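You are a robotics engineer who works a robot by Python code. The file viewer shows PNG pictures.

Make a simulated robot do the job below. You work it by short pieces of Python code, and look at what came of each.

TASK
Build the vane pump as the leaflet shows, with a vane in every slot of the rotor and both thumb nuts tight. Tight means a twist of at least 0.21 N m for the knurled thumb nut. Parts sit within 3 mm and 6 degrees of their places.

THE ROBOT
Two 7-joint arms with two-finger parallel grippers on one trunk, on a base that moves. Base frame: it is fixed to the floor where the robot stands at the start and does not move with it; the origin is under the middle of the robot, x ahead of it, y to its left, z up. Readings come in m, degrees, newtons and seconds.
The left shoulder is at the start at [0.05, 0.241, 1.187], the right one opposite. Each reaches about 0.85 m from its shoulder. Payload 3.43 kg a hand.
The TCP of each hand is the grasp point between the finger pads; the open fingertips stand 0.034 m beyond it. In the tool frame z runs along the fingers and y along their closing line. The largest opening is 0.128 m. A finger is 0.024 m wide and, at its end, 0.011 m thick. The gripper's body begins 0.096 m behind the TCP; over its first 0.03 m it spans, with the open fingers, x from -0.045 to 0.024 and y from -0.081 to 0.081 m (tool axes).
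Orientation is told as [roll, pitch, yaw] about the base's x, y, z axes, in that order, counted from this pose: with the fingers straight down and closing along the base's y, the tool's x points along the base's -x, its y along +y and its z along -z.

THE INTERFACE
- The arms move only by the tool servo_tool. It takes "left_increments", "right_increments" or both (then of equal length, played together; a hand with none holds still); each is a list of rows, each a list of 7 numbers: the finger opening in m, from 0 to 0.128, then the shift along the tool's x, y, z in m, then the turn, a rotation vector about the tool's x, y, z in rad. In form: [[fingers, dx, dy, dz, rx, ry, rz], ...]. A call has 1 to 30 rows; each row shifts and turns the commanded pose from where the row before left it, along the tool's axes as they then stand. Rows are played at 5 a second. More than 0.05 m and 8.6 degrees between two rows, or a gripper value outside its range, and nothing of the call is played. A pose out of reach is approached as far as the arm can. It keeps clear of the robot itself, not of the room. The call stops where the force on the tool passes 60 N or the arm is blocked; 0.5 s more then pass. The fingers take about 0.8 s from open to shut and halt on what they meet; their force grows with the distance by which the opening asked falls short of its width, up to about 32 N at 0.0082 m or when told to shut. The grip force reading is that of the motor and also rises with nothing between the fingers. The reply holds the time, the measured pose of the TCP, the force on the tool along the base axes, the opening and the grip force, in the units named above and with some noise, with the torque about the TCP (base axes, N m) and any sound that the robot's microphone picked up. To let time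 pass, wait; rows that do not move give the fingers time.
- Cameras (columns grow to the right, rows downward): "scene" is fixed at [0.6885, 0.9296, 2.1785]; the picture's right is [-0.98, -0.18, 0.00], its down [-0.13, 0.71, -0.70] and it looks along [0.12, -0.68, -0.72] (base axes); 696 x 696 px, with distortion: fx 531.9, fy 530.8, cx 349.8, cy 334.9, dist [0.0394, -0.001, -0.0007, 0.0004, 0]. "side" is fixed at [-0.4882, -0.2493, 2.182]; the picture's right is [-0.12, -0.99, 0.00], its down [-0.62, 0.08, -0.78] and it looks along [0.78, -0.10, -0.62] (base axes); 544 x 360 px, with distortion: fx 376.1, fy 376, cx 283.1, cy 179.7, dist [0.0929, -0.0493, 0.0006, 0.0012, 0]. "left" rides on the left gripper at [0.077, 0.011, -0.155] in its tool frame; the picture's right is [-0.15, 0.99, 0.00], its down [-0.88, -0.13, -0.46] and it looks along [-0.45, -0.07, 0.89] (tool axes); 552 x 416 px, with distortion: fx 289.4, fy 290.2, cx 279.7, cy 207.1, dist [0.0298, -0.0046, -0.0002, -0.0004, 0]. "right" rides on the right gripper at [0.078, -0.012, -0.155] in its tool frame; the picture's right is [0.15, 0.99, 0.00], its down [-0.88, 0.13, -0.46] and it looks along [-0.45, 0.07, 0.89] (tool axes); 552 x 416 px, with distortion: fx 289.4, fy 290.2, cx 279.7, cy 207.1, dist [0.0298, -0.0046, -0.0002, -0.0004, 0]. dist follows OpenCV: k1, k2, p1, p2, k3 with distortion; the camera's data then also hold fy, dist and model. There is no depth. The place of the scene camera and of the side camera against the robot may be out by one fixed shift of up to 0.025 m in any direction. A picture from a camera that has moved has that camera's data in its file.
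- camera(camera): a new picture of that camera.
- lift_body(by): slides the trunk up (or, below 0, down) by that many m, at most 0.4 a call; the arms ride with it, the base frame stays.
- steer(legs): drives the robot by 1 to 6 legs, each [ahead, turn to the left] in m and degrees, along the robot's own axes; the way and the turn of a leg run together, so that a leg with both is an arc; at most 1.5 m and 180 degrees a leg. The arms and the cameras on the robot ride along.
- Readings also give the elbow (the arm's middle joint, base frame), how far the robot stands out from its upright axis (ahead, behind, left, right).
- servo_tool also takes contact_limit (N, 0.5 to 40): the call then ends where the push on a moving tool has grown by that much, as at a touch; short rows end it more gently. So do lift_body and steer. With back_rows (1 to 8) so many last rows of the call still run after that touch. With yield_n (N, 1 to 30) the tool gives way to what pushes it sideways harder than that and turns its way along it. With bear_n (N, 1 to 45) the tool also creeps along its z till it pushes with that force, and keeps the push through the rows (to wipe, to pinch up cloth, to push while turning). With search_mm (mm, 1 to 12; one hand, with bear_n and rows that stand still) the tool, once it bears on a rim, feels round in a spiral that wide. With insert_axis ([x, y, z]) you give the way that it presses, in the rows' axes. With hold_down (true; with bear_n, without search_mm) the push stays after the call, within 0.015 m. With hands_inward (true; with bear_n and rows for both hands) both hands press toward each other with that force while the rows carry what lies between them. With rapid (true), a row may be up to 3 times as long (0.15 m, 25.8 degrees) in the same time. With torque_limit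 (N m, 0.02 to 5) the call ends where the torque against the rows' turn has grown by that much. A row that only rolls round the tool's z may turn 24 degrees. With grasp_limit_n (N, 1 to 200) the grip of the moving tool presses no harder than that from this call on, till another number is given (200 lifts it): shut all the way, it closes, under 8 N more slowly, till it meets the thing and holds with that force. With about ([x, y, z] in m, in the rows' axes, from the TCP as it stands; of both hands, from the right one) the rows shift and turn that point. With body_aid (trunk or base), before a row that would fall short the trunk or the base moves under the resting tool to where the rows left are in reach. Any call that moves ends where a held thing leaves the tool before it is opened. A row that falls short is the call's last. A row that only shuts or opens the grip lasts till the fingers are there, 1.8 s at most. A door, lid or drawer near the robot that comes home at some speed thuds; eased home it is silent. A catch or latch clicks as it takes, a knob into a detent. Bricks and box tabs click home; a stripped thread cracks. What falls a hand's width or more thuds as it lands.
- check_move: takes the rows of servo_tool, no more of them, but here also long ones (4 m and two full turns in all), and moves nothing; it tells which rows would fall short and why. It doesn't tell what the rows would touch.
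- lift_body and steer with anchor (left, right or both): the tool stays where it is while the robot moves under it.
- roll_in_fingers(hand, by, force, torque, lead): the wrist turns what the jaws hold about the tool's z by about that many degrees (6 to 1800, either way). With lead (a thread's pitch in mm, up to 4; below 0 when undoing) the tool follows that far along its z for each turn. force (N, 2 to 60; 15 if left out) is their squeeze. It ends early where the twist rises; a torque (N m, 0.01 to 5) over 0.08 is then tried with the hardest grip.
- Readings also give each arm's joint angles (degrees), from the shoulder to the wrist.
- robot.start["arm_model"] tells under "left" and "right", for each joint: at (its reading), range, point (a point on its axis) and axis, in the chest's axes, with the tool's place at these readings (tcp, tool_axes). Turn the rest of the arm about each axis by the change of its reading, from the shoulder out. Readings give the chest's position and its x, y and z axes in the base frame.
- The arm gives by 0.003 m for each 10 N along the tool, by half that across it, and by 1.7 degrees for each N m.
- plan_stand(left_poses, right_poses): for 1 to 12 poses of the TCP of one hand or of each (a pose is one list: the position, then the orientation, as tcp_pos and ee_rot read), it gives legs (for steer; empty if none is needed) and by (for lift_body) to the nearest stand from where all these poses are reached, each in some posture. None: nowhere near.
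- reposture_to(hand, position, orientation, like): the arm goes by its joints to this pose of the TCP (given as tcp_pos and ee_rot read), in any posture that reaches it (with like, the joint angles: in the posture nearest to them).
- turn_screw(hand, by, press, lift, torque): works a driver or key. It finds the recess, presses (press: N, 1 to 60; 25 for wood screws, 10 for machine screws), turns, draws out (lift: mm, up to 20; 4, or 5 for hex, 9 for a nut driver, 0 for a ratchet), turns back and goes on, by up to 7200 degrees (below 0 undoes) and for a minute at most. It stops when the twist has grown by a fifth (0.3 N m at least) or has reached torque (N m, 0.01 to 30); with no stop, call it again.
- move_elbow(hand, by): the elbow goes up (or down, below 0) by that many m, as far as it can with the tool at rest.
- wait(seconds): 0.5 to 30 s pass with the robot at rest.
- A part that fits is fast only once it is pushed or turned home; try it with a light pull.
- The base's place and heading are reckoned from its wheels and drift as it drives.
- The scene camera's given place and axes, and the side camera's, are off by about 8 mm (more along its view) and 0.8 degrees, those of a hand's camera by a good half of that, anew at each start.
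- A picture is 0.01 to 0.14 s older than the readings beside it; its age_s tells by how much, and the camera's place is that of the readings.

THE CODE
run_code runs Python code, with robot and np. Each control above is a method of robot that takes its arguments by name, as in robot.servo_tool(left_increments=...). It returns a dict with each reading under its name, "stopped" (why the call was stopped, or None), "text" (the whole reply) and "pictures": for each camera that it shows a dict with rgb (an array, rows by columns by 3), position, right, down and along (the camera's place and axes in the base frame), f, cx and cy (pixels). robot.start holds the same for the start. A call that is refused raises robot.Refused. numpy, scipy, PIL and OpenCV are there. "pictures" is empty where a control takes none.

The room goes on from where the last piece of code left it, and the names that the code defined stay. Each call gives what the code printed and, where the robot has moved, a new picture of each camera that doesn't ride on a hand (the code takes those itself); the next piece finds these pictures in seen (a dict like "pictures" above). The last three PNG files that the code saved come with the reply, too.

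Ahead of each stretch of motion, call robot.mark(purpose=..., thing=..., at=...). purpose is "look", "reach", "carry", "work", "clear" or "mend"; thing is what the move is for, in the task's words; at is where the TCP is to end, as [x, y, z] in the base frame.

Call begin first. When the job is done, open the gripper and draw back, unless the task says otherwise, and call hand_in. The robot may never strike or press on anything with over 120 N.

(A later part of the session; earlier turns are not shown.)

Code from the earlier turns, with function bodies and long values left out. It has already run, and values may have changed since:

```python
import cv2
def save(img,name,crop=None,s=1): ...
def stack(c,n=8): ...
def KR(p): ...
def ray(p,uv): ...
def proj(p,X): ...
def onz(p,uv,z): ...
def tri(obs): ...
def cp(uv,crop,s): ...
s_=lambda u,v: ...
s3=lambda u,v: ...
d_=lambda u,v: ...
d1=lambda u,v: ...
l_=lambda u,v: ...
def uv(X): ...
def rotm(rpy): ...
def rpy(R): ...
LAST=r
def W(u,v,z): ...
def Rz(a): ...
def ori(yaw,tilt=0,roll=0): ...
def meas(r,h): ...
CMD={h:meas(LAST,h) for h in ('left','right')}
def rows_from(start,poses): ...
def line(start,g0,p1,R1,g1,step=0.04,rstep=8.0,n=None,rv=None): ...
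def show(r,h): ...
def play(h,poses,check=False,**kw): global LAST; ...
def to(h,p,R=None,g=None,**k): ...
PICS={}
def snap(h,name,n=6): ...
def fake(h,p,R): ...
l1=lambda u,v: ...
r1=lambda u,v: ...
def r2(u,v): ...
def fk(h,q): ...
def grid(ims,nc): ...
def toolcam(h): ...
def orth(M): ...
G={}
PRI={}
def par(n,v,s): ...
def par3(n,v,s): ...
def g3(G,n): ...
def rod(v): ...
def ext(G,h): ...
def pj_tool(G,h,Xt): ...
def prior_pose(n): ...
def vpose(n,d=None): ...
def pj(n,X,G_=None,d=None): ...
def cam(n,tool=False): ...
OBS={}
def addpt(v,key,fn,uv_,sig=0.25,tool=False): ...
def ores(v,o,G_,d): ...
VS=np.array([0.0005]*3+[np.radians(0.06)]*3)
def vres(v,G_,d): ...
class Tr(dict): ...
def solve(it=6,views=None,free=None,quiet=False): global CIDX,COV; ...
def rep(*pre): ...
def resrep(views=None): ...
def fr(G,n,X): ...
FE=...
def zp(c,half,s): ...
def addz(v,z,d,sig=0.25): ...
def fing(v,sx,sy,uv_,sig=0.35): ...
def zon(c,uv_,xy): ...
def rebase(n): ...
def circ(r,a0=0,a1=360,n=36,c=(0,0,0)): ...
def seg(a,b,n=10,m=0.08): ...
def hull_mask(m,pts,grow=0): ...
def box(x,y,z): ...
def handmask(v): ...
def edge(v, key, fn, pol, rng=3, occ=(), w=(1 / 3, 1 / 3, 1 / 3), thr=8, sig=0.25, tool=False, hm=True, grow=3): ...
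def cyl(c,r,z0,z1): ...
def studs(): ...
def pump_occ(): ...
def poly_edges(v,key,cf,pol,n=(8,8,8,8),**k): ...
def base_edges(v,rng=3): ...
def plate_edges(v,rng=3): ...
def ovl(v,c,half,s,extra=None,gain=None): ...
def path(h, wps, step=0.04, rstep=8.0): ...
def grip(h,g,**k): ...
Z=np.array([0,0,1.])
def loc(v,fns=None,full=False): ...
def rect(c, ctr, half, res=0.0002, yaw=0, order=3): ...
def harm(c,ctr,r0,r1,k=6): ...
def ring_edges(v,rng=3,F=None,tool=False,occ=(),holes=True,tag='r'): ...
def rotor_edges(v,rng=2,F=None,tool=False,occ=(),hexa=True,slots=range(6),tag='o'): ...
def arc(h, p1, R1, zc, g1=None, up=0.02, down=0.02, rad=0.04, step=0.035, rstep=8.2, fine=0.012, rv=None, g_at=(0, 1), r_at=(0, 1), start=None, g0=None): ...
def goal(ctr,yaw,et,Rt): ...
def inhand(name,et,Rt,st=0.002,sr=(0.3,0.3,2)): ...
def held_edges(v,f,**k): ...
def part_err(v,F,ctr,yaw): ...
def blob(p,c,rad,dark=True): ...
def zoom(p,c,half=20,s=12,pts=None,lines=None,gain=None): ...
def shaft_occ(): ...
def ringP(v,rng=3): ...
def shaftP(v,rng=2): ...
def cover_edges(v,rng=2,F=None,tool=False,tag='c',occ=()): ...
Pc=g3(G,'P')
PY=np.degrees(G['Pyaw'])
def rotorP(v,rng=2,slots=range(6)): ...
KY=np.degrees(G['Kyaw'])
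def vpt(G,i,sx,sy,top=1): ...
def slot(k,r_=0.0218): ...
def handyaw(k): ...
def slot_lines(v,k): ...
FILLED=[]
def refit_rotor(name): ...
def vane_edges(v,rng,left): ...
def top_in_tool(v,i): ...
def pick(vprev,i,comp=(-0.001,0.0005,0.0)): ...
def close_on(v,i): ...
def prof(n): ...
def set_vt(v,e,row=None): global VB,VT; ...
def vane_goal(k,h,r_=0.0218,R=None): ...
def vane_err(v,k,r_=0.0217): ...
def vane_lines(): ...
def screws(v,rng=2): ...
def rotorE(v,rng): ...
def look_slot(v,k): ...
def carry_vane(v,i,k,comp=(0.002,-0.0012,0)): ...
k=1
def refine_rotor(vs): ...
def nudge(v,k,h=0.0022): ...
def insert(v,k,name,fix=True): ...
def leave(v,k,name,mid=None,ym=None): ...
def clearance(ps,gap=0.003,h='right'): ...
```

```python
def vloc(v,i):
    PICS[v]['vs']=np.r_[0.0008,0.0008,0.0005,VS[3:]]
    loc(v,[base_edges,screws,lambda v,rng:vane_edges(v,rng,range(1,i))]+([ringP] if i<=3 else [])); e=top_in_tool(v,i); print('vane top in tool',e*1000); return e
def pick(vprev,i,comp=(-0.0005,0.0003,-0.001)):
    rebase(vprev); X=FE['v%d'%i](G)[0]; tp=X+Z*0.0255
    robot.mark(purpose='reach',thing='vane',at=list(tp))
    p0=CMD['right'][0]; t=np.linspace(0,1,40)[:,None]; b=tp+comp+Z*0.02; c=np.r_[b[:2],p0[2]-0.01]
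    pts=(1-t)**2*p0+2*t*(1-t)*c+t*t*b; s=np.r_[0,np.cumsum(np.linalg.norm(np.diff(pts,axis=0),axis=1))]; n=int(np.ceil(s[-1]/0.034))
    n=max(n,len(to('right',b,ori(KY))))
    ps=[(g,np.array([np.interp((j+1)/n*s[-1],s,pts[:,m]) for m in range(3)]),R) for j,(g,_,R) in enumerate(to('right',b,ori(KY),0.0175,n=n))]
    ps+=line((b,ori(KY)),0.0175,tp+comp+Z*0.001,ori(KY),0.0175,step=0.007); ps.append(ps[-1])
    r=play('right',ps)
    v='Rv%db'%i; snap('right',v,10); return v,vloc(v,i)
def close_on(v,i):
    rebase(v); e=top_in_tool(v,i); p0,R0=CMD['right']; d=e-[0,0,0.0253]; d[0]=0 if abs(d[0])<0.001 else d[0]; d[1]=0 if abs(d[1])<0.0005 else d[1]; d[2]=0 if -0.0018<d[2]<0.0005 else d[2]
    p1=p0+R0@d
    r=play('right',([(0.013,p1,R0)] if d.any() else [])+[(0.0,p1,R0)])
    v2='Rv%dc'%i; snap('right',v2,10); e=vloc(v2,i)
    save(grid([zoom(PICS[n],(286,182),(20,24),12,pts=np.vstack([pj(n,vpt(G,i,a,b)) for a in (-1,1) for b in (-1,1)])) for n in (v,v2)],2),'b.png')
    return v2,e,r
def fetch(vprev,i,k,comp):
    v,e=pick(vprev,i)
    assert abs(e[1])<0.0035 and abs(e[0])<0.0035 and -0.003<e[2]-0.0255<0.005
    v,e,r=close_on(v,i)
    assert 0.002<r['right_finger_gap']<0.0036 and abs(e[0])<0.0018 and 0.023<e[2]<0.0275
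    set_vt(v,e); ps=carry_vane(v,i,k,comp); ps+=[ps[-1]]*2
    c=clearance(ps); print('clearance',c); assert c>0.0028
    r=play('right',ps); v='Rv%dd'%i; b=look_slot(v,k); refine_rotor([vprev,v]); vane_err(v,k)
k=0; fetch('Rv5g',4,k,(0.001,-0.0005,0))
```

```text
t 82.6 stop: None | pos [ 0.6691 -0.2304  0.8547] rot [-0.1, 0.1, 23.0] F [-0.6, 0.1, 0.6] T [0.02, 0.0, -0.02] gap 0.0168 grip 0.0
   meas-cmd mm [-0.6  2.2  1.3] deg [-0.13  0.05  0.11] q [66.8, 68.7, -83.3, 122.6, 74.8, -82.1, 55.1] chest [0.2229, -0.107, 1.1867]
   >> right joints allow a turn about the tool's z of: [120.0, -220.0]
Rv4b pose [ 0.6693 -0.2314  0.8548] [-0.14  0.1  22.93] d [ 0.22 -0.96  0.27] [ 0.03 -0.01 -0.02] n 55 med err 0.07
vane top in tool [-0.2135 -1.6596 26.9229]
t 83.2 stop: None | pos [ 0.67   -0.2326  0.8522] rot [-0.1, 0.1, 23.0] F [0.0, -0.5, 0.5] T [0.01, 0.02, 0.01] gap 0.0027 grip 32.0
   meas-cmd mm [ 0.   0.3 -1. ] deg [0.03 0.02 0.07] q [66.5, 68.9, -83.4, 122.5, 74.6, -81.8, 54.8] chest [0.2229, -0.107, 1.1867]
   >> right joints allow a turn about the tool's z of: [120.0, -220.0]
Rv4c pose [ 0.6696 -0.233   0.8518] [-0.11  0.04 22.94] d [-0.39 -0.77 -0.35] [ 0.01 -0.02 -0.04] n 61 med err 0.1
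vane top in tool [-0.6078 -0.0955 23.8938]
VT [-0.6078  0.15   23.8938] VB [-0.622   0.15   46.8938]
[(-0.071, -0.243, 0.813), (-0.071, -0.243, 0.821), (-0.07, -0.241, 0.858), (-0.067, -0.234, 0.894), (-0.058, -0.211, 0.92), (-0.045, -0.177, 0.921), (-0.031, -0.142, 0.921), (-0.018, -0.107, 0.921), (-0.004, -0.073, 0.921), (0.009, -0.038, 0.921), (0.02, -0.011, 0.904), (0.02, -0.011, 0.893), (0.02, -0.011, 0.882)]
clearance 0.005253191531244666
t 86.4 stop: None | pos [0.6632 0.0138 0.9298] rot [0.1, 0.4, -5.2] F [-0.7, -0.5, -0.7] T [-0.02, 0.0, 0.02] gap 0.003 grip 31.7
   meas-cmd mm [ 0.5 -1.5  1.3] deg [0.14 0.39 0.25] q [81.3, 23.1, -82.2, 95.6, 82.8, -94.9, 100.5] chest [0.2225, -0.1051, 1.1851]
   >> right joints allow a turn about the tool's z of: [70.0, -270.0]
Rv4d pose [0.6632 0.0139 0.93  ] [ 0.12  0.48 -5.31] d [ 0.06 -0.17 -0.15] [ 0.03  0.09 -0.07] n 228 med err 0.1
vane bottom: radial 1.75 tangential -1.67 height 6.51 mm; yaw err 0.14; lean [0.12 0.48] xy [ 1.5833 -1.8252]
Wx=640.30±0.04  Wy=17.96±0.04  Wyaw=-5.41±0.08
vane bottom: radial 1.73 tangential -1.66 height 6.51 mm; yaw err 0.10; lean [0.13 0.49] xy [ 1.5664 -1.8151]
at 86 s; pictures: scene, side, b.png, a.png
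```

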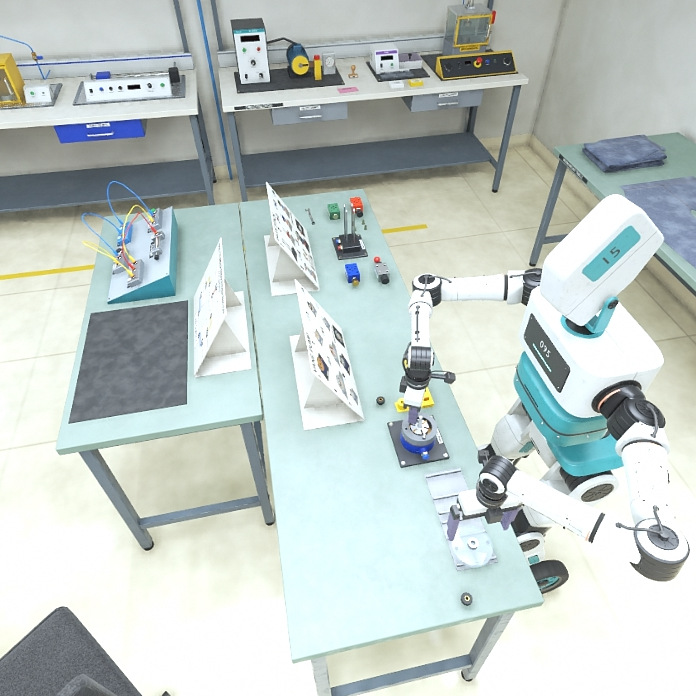

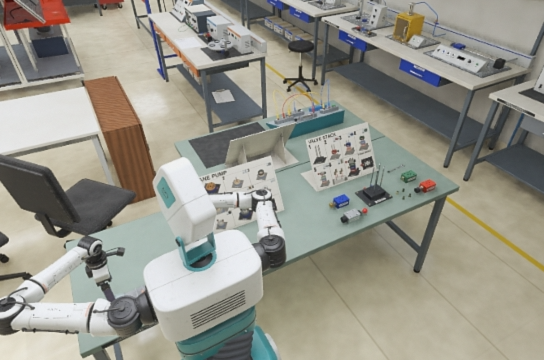

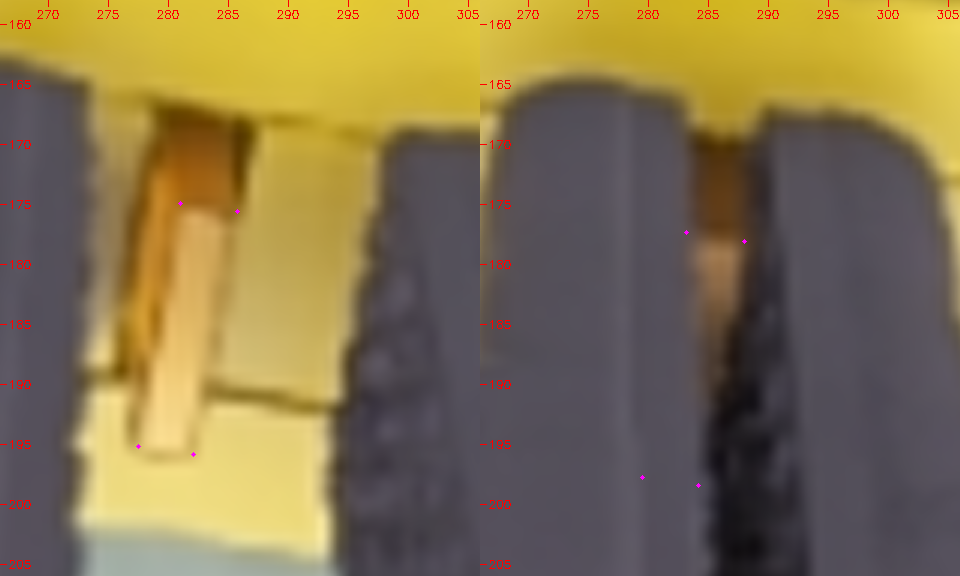

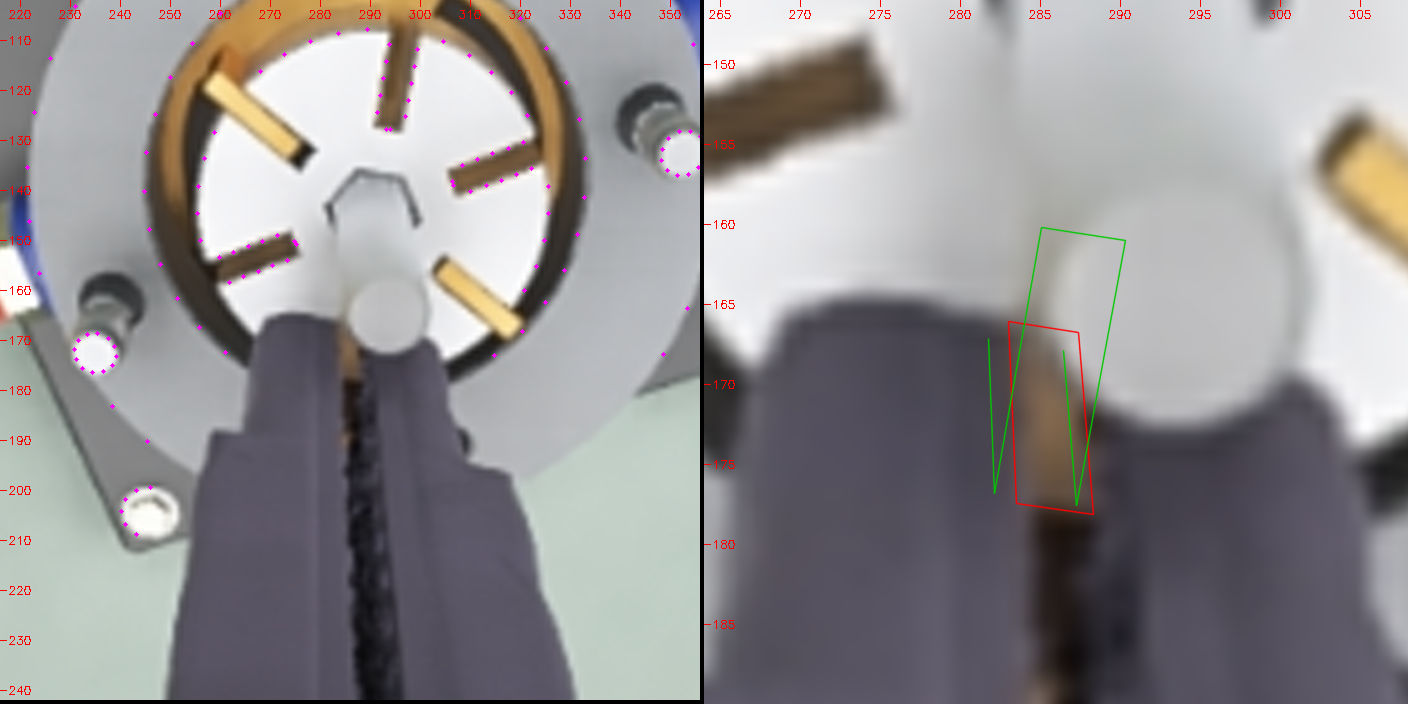

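```python
def insert(v,k,name,r_=0.0217):
    b=vane_err(v,k,r_); rebase(v); p0=CMD['right'][0]; t=p0-b
    zend=G['Wz']+0.034+0.0017
    ps=path('right',[(t+Z*min(0.0025,b[2]-0.0005),None,None,0.0018),(t-Z*0.003,None,None,0.0014),(np.r_[t[:2],zend],None,None,0.003)]); ps.append(ps[-1])
    r=play('right',ps,contact_limit=3); return r,look_slot(name,k)
r,b=insert('Rv4d',k,'Rv4e')
```

```text
vane bottom: radial 1.73 tangential -1.66 height 6.51 mm; yaw err 0.10; lean [0.13 0.49] xy [ 1.5664 -1.8151]
t 88.8 stop: None | pos [0.6619 0.0181 0.9124] rot [0.0, 0.5, -5.2] F [-2.9, 0.6, 0.2] T [-0.04, 0.09, 0.0] gap 0.003 grip 31.8
   meas-cmd mm [0.2 2.4 0.1] deg [-0.13  0.02  0.11] q [79.6, 22.5, -83.2, 94.7, 81.2, -93.4, 100.2] chest [0.2222, -0.1052, 1.1851]
   >> right joints allow a turn about the tool's z of: [70.0, -270.0]
Rv4e pose [0.6621 0.0171 0.9125] [ 0.19  0.65 -5.2 ] d [-0.21 -1.38 -0.15] [0.16 0.15 0.02] n 225 med err 0.17
vane bottom: radial 0.13 tangential 1.53 height -11.00 mm; yaw err 0.20; lean [0.19 0.65] xy [0.2699 1.5077]
at 89 s; pictures: scene, side, a.png
```

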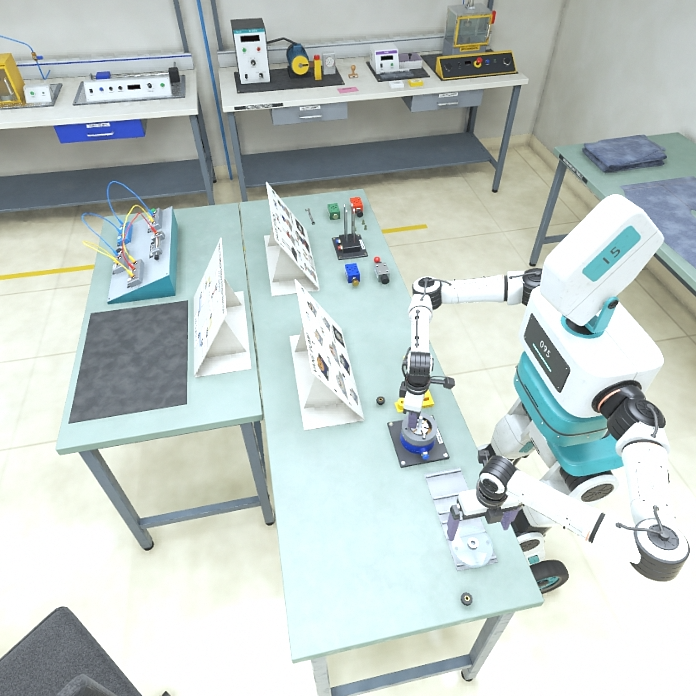

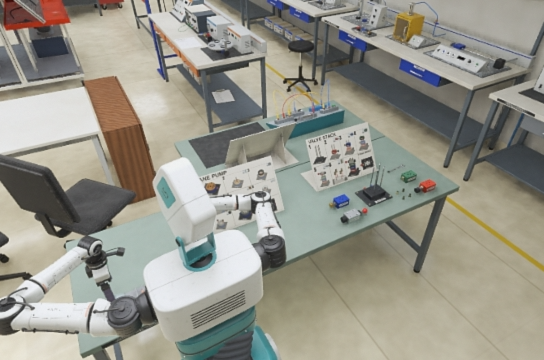

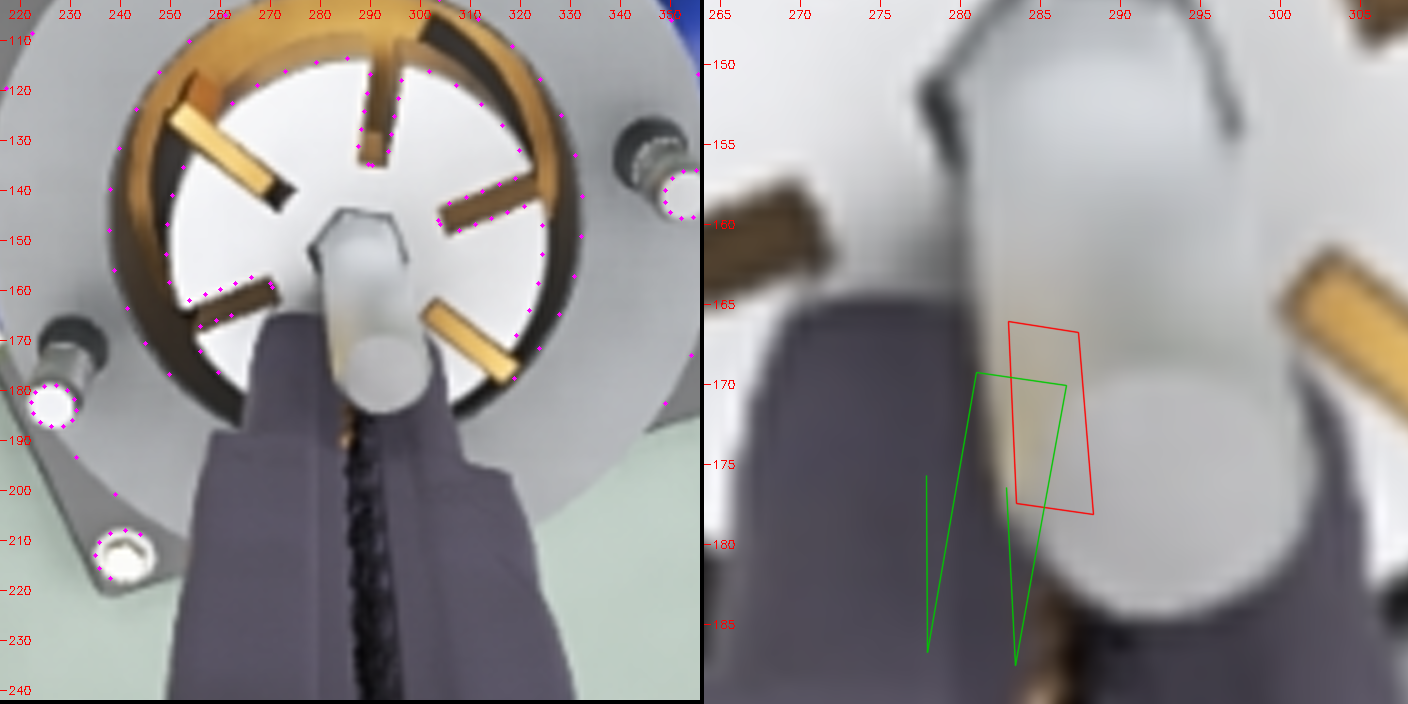

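```python
leave('Rv4e',0,'Rv4g')
```

```text
clearance 0.0040177607253877815
t 91.4 stop: None | pos [ 0.6517 -0.1005  0.9459] rot [-0.3, -0.5, 17.0] F [0.6, -0.6, -0.1] T [0.0, 0.02, -0.01] gap 0.0138 grip 0.0
   meas-cmd mm [-1.1  1.1  0.9] deg [-0.14 -0.57 -0.27] q [81.0, 44.4, -80.1, 117.3, 85.3, -96.2, 78.6] chest [0.2225, -0.1049, 1.1856]
   >> right joints allow a turn about the tool's z of: [90.0, -250.0]
Rv4g pose [ 0.652  -0.1014  0.9457] [-0.08 -0.63 17.21] d [-0.   -0.71  0.38] [ 0.2  -0.08  0.19] n 173 med err 0.16
Wx=640.50±0.06  Wy=18.74±0.07  Wyaw=-4.44±0.15
at 91 s; pictures: scene, side, a.png
```

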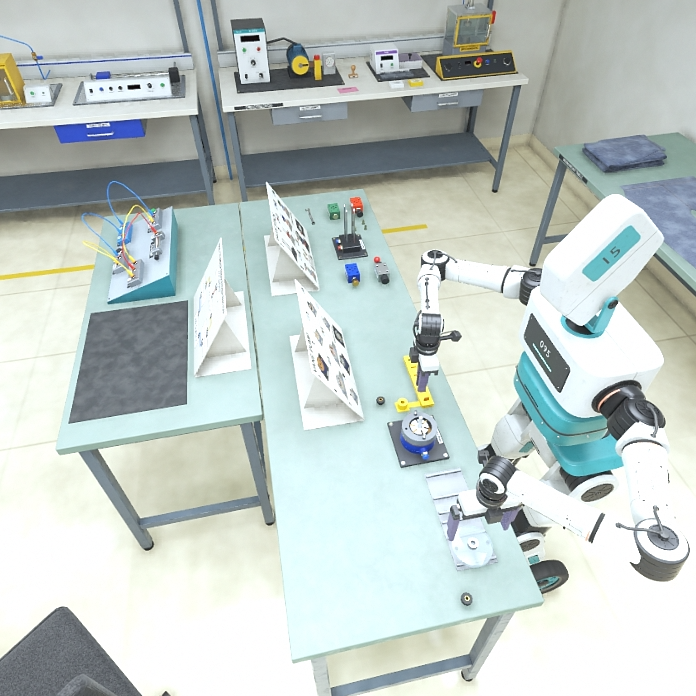

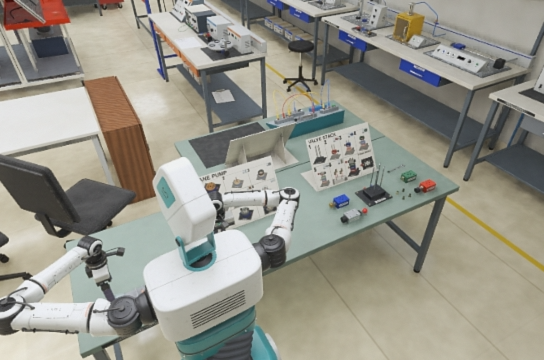

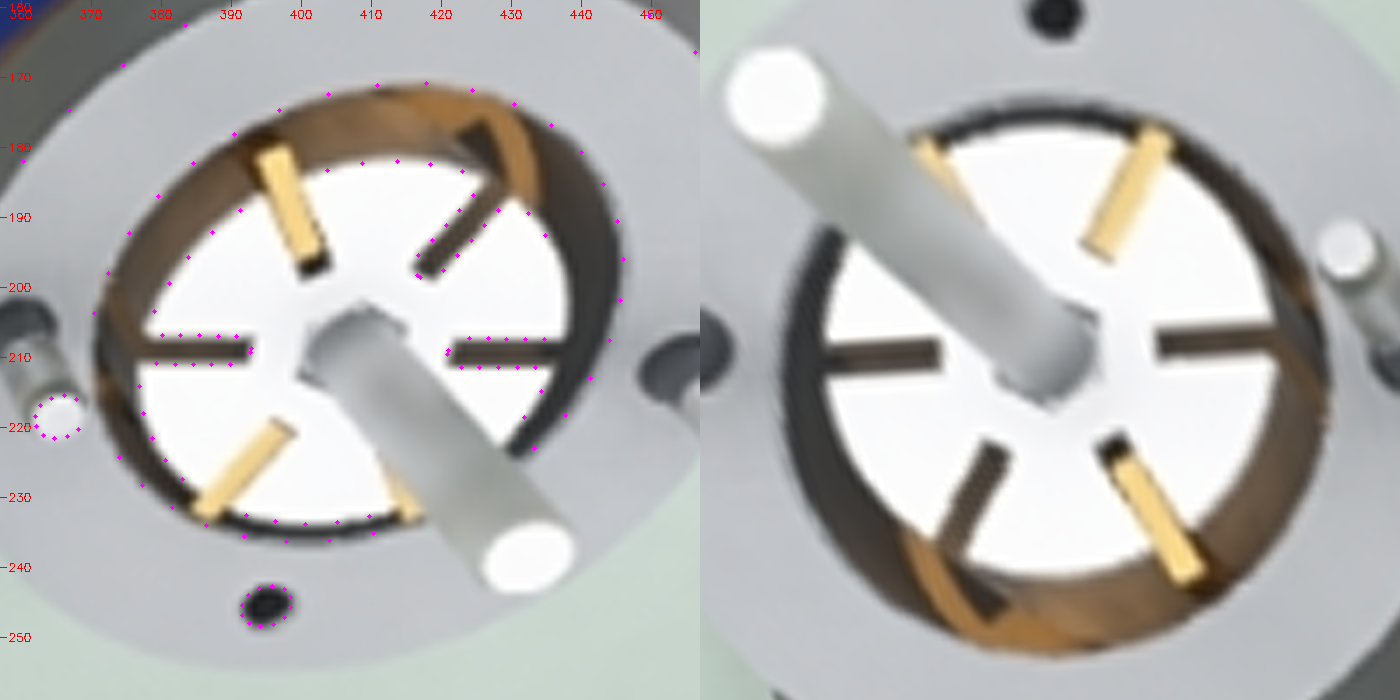

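```python
k=3; fetch('Rv4g',3,k,(-0.0003,0.0008,0))
```

```text
t 93.4 stop: None | pos [ 0.6553 -0.2004  0.8551] rot [-0.4, 0.2, 22.7] F [0.7, 0.1, 0.0] T [-0.03, 0.0, 0.01] gap 0.0167 grip 0.0
   meas-cmd mm [-0.5 -1.   1.7] deg [-0.45  0.03 -0.19] q [69.7, 63.2, -86.1, 123.7, 74.4, -83.6, 62.0] chest [0.2227, -0.1059, 1.1863]
   >> right joints allow a turn about the tool's z of: [110.0, -230.0]
Rv3b pose [ 0.6543 -0.2005  0.855 ] [-0.4   0.18 22.66] d [-0.95 -0.16  0.07] [ 0.04  0.02 -0.01] n 67 med err 0.1
vane top in tool [-2.1944  0.1794 27.0491]
t 94.3 stop: None | pos [ 0.656  -0.1995  0.8535] rot [-0.4, 0.2, 22.7] F [0.1, -0.2, -0.6] T [0.01, 0.0, 0.01] gap 0.0027 grip 32.3
   meas-cmd mm [-0.4  0.1  0.3] deg [-0.01  0.02  0.04] q [69.6, 63.0, -86.2, 123.2, 74.4, -83.5, 61.7] chest [0.2227, -0.1059, 1.1863]
   >> right joints allow a turn about the tool's z of: [110.0, -230.0]
Rv3c pose [ 0.6565 -0.2     0.8536] [-0.39  0.19 22.67] d [-0.36 -0.52 -0.35] [ 0.01 -0.   -0.01] n 70 med err 0.08
vane top in tool [-0.0021  0.5951 25.7199]
VT [-0.0021  0.15   25.7199] VB [-0.0779  0.15   48.7199]
[(-0.07, -0.207, 0.813), (-0.07, -0.207, 0.821), (-0.07, -0.206, 0.858), (-0.069, -0.203, 0.894), (-0.066, -0.192, 0.929), (-0.059, -0.159, 0.938), (-0.051, -0.124, 0.938), (-0.042, -0.088, 0.938), (-0.034, -0.052, 0.938), (-0.026, -0.016, 0.938), (-0.019, 0.012, 0.922), (-0.019, 0.012, 0.912), (-0.019, 0.012, 0.902), (-0.019, 0.012, 0.892), (-0.019, 0.012, 0.882)]
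clearance 0.005237796119112541
t 97.8 stop: None | pos [0.6175 0.0223 0.9302] rot [0.5, 0.3, -4.1] F [0.5, -0.2, 1.3] T [-0.02, 0.02, 0.03] gap 0.0027 grip 32.1
   meas-cmd mm [-0.5  1.2 -0.2] deg [0.52 0.26 0.34] q [83.0, 21.3, -84.8, 102.1, 84.5, -93.5, 108.2] chest [0.223, -0.1058, 1.1803]
   >> right joints allow a turn about the tool's z of: [60.0, -280.0]
Rv3d pose [0.6178 0.0215 0.9291] [ 0.53  0.41 -4.23] d [-0.14 -1.09 -0.09] [ 0.1   0.08 -0.05] n 155 med err 0.11
vane bottom: radial 1.44 tangential -1.56 height 3.74 mm; yaw err 0.21; lean [0.53 0.41] xy [-1.312   1.6708]
Wx=640.46±0.06  Wy=18.71±0.06  Wyaw=-4.47±0.15
vane bottom: radial 1.40 tangential -1.58 height 3.74 mm; yaw err 0.24; lean [0.53 0.41] xy [-1.2749  1.6873]
at 98 s; pictures: scene, side, b.png, a.png
```

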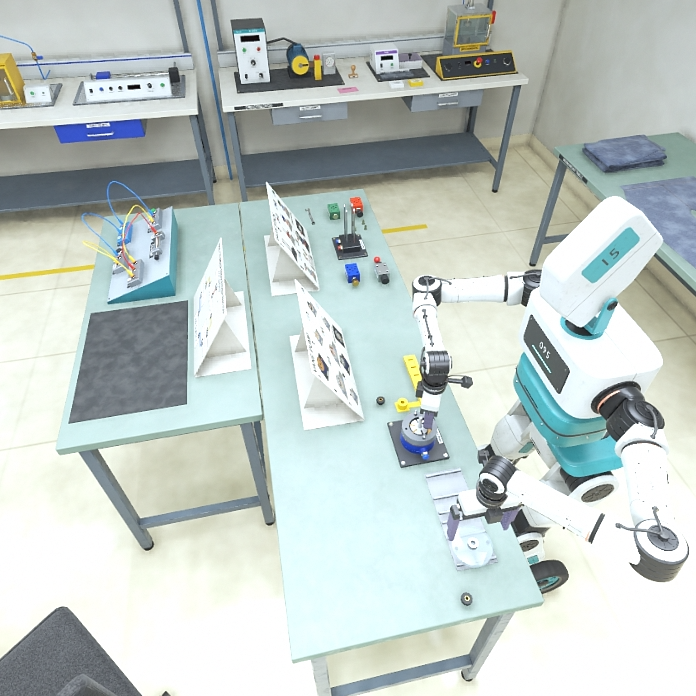

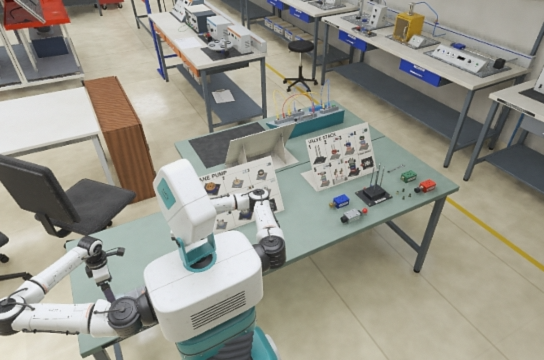

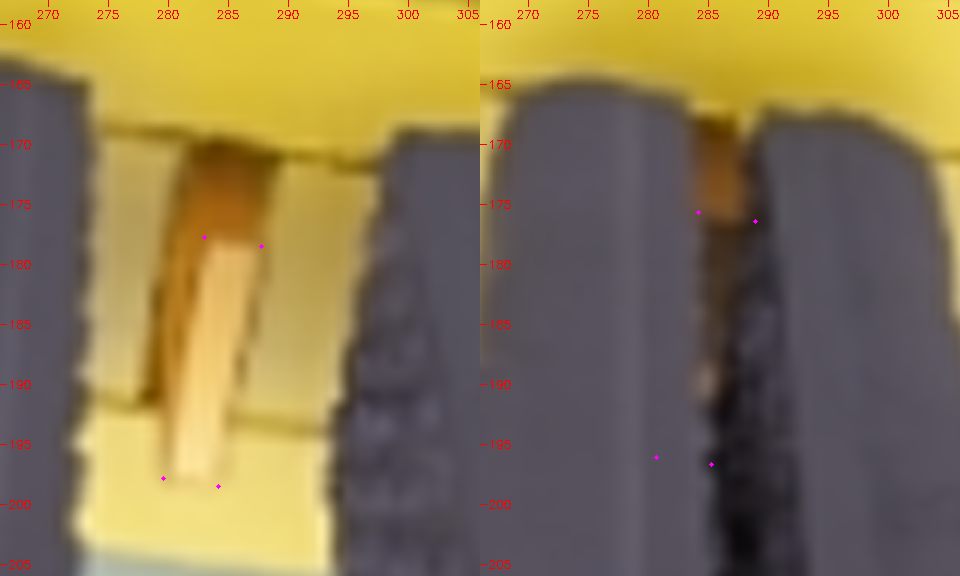

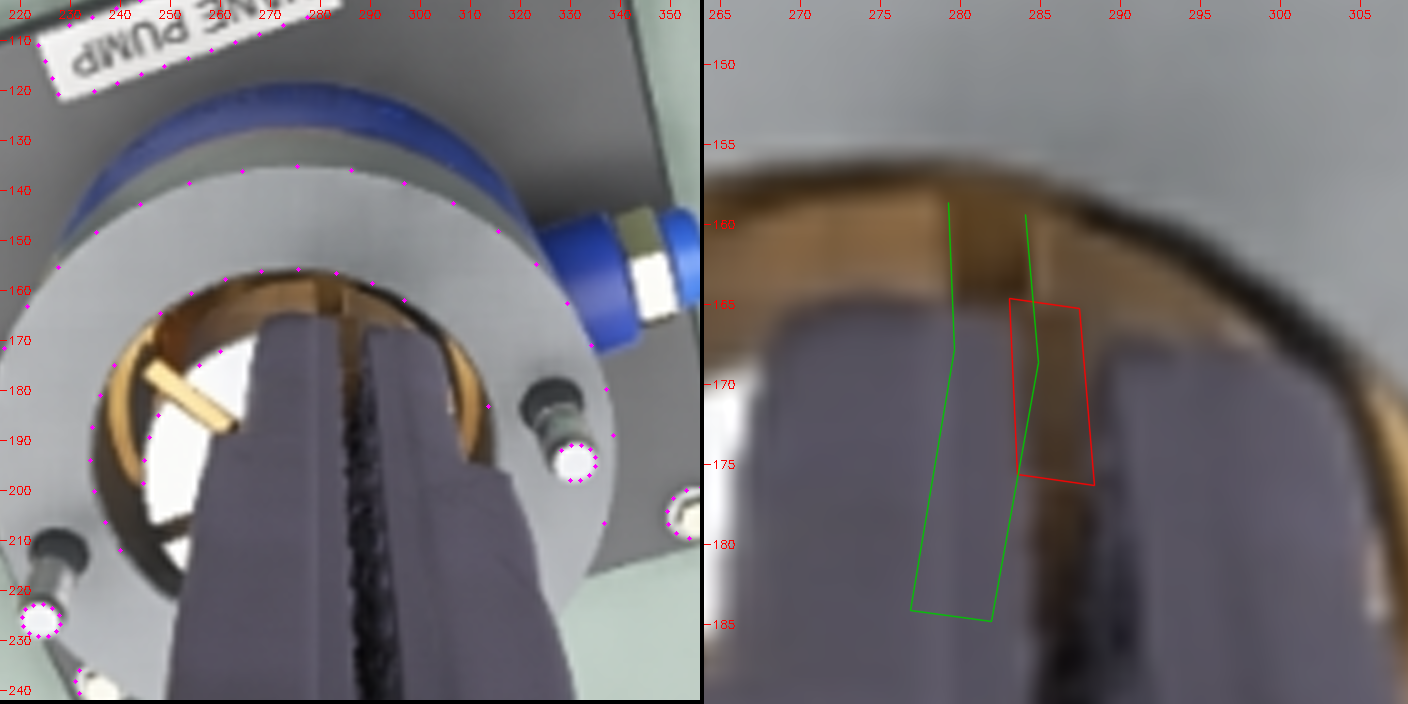

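```python
r,b=insert('Rv3d',k,'Rv3e',0.0221)
```

```text
vane bottom: radial 1.00 tangential -1.58 height 3.74 mm; yaw err 0.24; lean [0.53 0.41] xy [-0.8761  1.6561]
t 100.3 stop: None | pos [0.6198 0.0192 0.9124] rot [0.5, 0.3, -4.1] F [-0.7, 0.4, 0.0] T [-0.01, 0.0, 0.02] gap 0.0027 grip 32.2
   meas-cmd mm [ 1.1 -0.6  0.1] deg [-0.04 -0.11  0.13] q [81.4, 21.7, -85.8, 101.9, 82.7, -92.1, 107.6] chest [0.223, -0.1058, 1.1803]
   >> right joints allow a turn about the tool's z of: [60.0, -280.0]
Rv3e pose [0.6198 0.0195 0.9124] [ 0.48  0.41 -4.22] d [-0.51 -0.07 -0.2 ] [ 0.05  0.09 -0.03] n 138 med err 0.1
vane bottom: radial -0.73 tangential 0.28 height -12.92 mm; yaw err 0.25; lean [0.48 0.41] xy [ 0.7099 -0.3391]
at 100 s; pictures: scene, side, a.png
```

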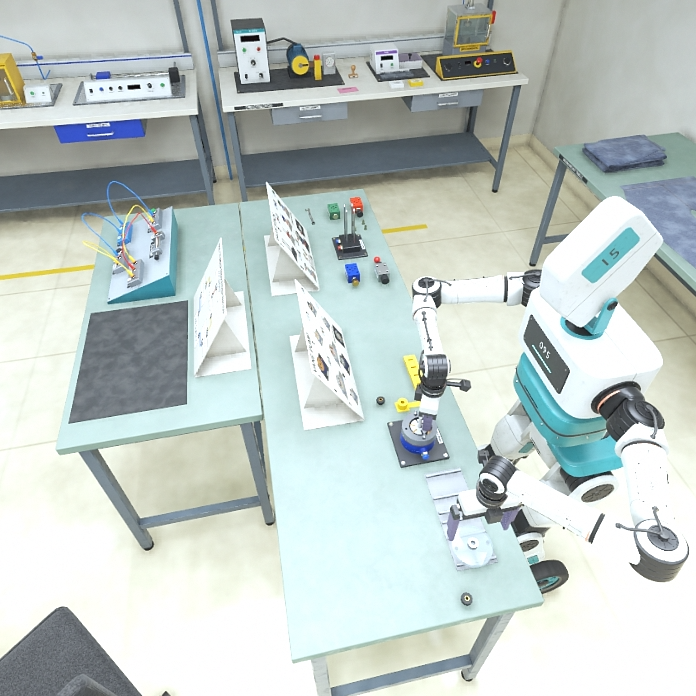

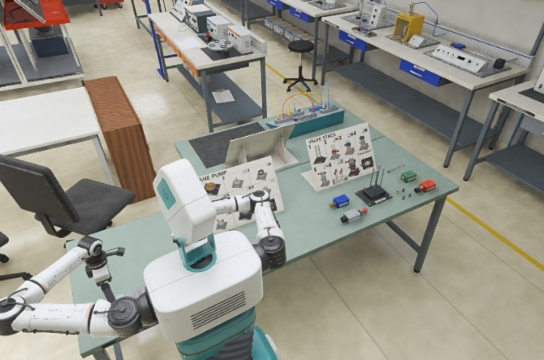

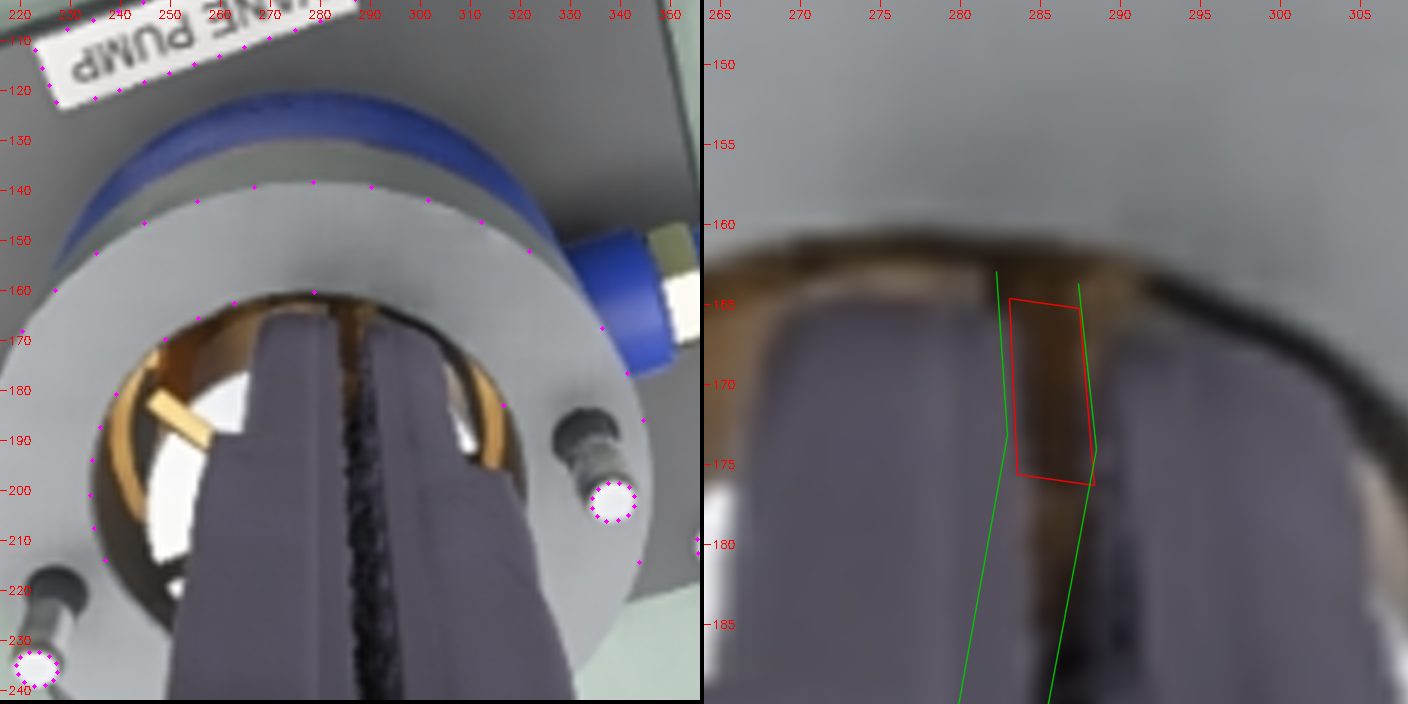

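```python
leave('Rv3e',3,'Rv3g')
def shaft_top(v):
    for vv in OBS: OBS[vv].pop('eT',None)
    PRI['Tz']=(G['Tz'],0.0001)
    for rng in (5,3,2): shaftP(v,rng); solve(3,[v],free=['Tx','Ty'],quiet=True)
    print('shaft top - bore mm',(g3(G,'T')-g3(G,'P'))*1000)
shaft_top('Rv3g')
print(LAST['left_tcp_pos'],LAST['left_ee_rot'])
```

```text
clearance 0.003247374481358363
t 103.1 stop: None | pos [ 0.6511 -0.1015  0.9477] rot [-0.2, -0.2, 17.4] F [0.3, -0.8, -0.6] T [-0.02, 0.01, 0.02] gap 0.0138 grip 0.0
   meas-cmd mm [-1.7  0.1  2.7] deg [-0.13 -0.25 -0.07] q [83.1, 44.5, -81.5, 117.0, 87.0, -95.7, 78.2] chest [0.2232, -0.106, 1.1803]
   >> right joints allow a turn about the tool's z of: [90.0, -250.0]
Rv3g pose [ 0.6518 -0.1002  0.9493] [ 0.03 -0.23 17.  ] d [-0.27  0.76  1.66] [ 0.25  0.08 -0.34] n 172 med err 0.15
Wx=640.55±0.06  Wy=18.71±0.08  Wyaw=-3.95±0.17
shaft top - bore mm [-0.31    1.6395 69.9155]
[0.47, 0.3204, 0.9369] [-0.1, 0.2, 112.6]
at 103 s; pictures: scene, side, a.png
```

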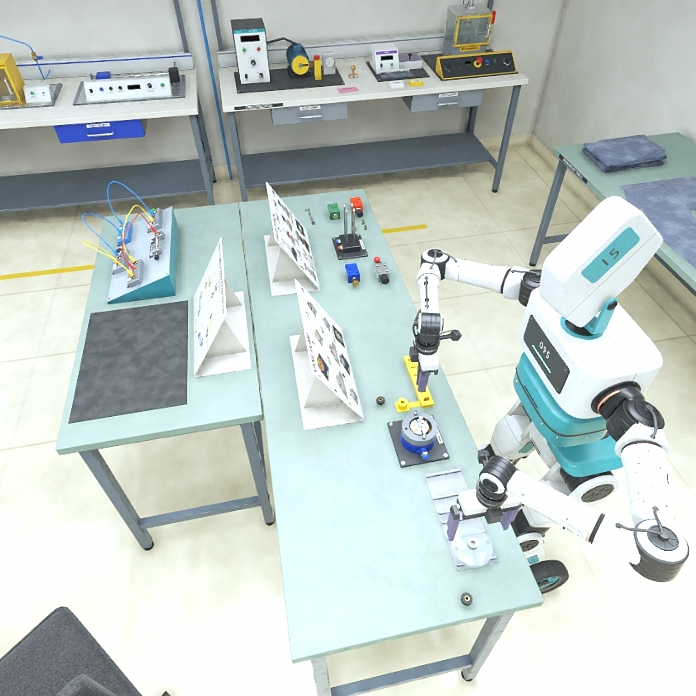

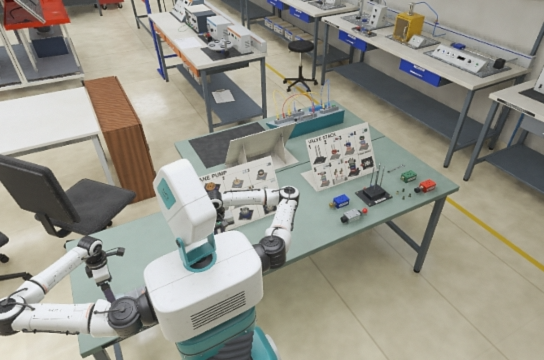

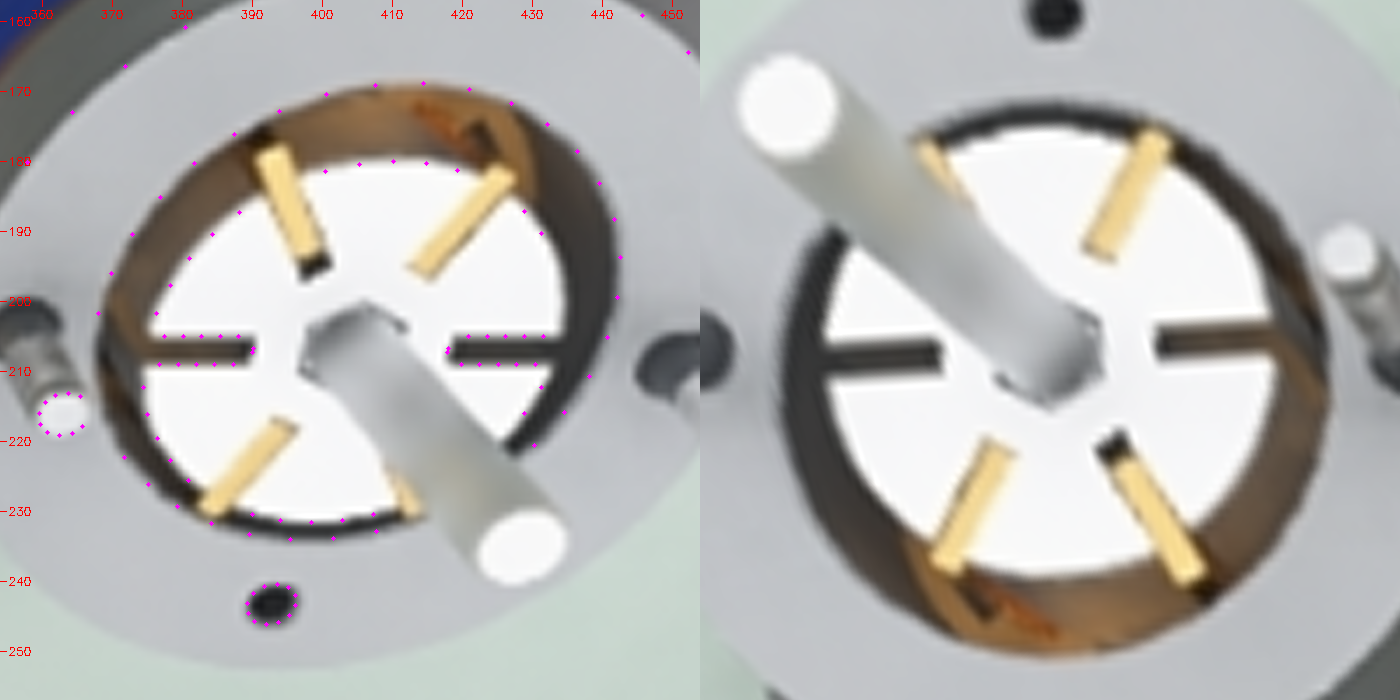

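```python
def panel(n,cs,sz=(800,750)):
    M=cv2.getPerspectiveTransform(np.float32(cs),np.float32([[0,0],[sz[0],0],[sz[0],sz[1]],[0,sz[1]]]))
    return cv2.warpPerspective(PICS[n]['rgb'],M,sz,flags=cv2.INTER_CUBIC)
def q2(u,v):
    a=cp((u,v),(265,135),7); return (551-a[0],299-a[1])
cs=[q2(987,223),q2(1460,290),q2(1363,677),q2(912,600)]
im1=panel('Rleaf2',cs)
Xc,_=tri([(cam('Rleaf2'),q2(1178,452)),(cam('Rs1'),cp((22,613),(0,0),2.8))]); print(Xc,_)
for n in PICS:
    if PICS[n]['hand']=='right':
        q=pj(n,Xc)[0]
        if 0<q[0]<552 and 0<q[1]<290: print(n,q,np.linalg.norm(cam(n)['position']-Xc))
save(grid([im1,zoom(PICS['Rs1'],(26,219),26,14)],2),'a.png')
```

```text
[ 0.9606 -0.3364  0.8425] [0.0, 0.0]
Rleaf2 [118.1352  99.8242] 0.4030108990652402
Rs1 [  7.5366 218.6363] 0.4868008232291853
at 103 s; pictures: a.png
```

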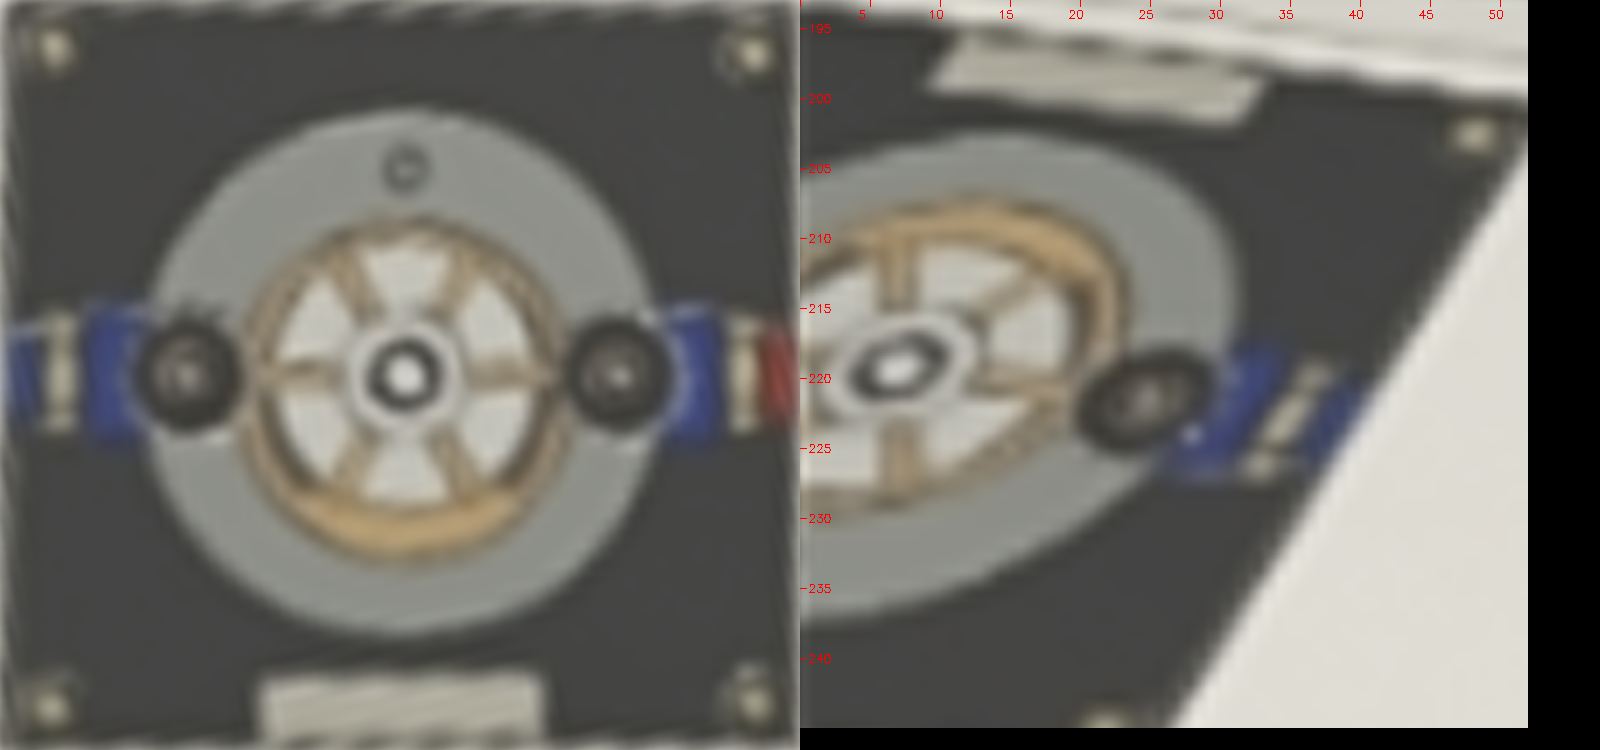

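```python
def carry_vane(v,i,k,comp=(0,0,0)):
    tp,TR=vane_goal(k,0.006,0.022); rebase(v)
    dd=Rz(-PY)@slot(k)[1]; far=dd[1]>0.1
    robot.mark(purpose='carry',thing='vane',at=[tp[0],tp[1],0.912])
    ps=arc('right',tp+comp,TR,0.987 if far else 0.975,up=0.016,down=0.04 if far else 0.03,rad=0.03,step=0.04,fine=0.011)
    print([tuple(np.round(np.r_[Rz(-PY)[:2]@(q[1]-Pc),q[1][2]-VB[2]],3).tolist()) for q in ps])
    c=robot.check_move(right_increments=rows_from(CMD['right'],ps))['text']; print(c); assert 'every row' in c
    return ps
k=2; fetch('Rv3g',2,k,(0,0,0))
```

```text
t 105.0 stop: None | pos [ 0.6428 -0.1675  0.8507] rot [-0.1, 0.1, 23.0] F [-0.4, -1.1, -0.4] T [-0.02, 0.0, 0.01] gap 0.0164 grip 0.0
   meas-cmd mm [ 1.2 -1.4 -2.7] deg [-0.13  0.05  0.11] q [70.4, 57.0, -87.9, 123.0, 73.3, -84.0, 67.3] chest [0.2225, -0.106, 1.1858]
   >> right joints allow a turn about the tool's z of: [110.0, -240.0]
Rv2b pose [ 0.6426 -0.1679  0.8508] [-0.13  0.04 22.96] d [-0.59  0.02 -0.01] [-0.03 -0.1   0.04] n 77 med err 0.12
vane top in tool [-0.1629  1.6172 22.8419]
t 105.7 stop: None | pos [ 0.6424 -0.1658  0.8534] rot [-0.1, 0.1, 23.0] F [-0.4, -0.7, 0.7] T [0.0, 0.01, -0.01] gap 0.0032 grip 32.0
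   meas-cmd mm [0.5 0.6 0.2] deg [0.   0.07 0.04] q [70.5, 56.9, -87.7, 123.1, 73.5, -84.3, 67.5] chest [0.2225, -0.106, 1.1858]
   >> right joints allow a turn about the tool's z of: [110.0, -240.0]
Rv2c pose [ 0.6421 -0.167   0.8528] [-0.14  0.03 22.98] d [-0.23 -0.29 -0.13] [-0.01 -0.09  0.03] n 83 med err 0.11
vane top in tool [-0.2029  0.5582 24.9299]
VT [-0.2029  0.15   24.9299] VB [-0.2134  0.15   47.9299]
[(-0.07, -0.171, 0.813), (-0.07, -0.171, 0.821), (-0.07, -0.171, 0.847), (-0.07, -0.169, 0.873), (-0.068, -0.166, 0.899), (-0.066, -0.159, 0.924), (-0.06, -0.141, 0.939), (-0.051, -0.117, 0.939), (-0.042, -0.092, 0.939), (-0.033, -0.068, 0.939), (-0.024, -0.043, 0.939), (-0.015, -0.019, 0.939), (-0.007, 0.006, 0.938), (-0.001, 0.022, 0.923), (-0.001, 0.022, 0.913), (-0.001, 0.022, 0.903), (-0.001, 0.022, 0.893), (-0.001, 0.022, 0.883)]
every row is in reach
clearance 0.004309087062092253
t 109.8 stop: None | pos [0.6303 0.0397 0.9301] rot [0.2, 0.2, 116.4] F [0.5, -0.4, -0.4] T [0.0, 0.02, 0.05] gap 0.0026 grip 32.3
   meas-cmd mm [-0.8  1.4 -0.5] deg [-0.27  0.09  0.35] q [83.7, 18.1, -86.1, 96.2, 84.4, -92.6, -15.0] chest [0.2224, -0.106, 1.186]
   >> right joints allow a turn about the tool's z of: [190.0, -150.0]
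Rv2d pose [0.6296 0.0395 0.9299] [  0.27  -0.01 116.36] d [-1.74  0.62 -0.07] [0.06 0.12 0.05] n 160 med err 0.18
vane bottom: radial 2.03 tangential 1.10 height 5.32 mm; yaw err 0.30; lean [ 0.27 -0.01] xy [-1.8799  1.3368]
Wx=640.43±0.04  Wy=18.63±0.05  Wyaw=-4.23±0.13
vane bottom: radial 2.04 tangential 1.16 height 5.35 mm; yaw err 0.58; lean [ 0.23 -0.01] xy [-1.9305  1.3299]
at 110 s; pictures: scene, side, b.png, a.png
```

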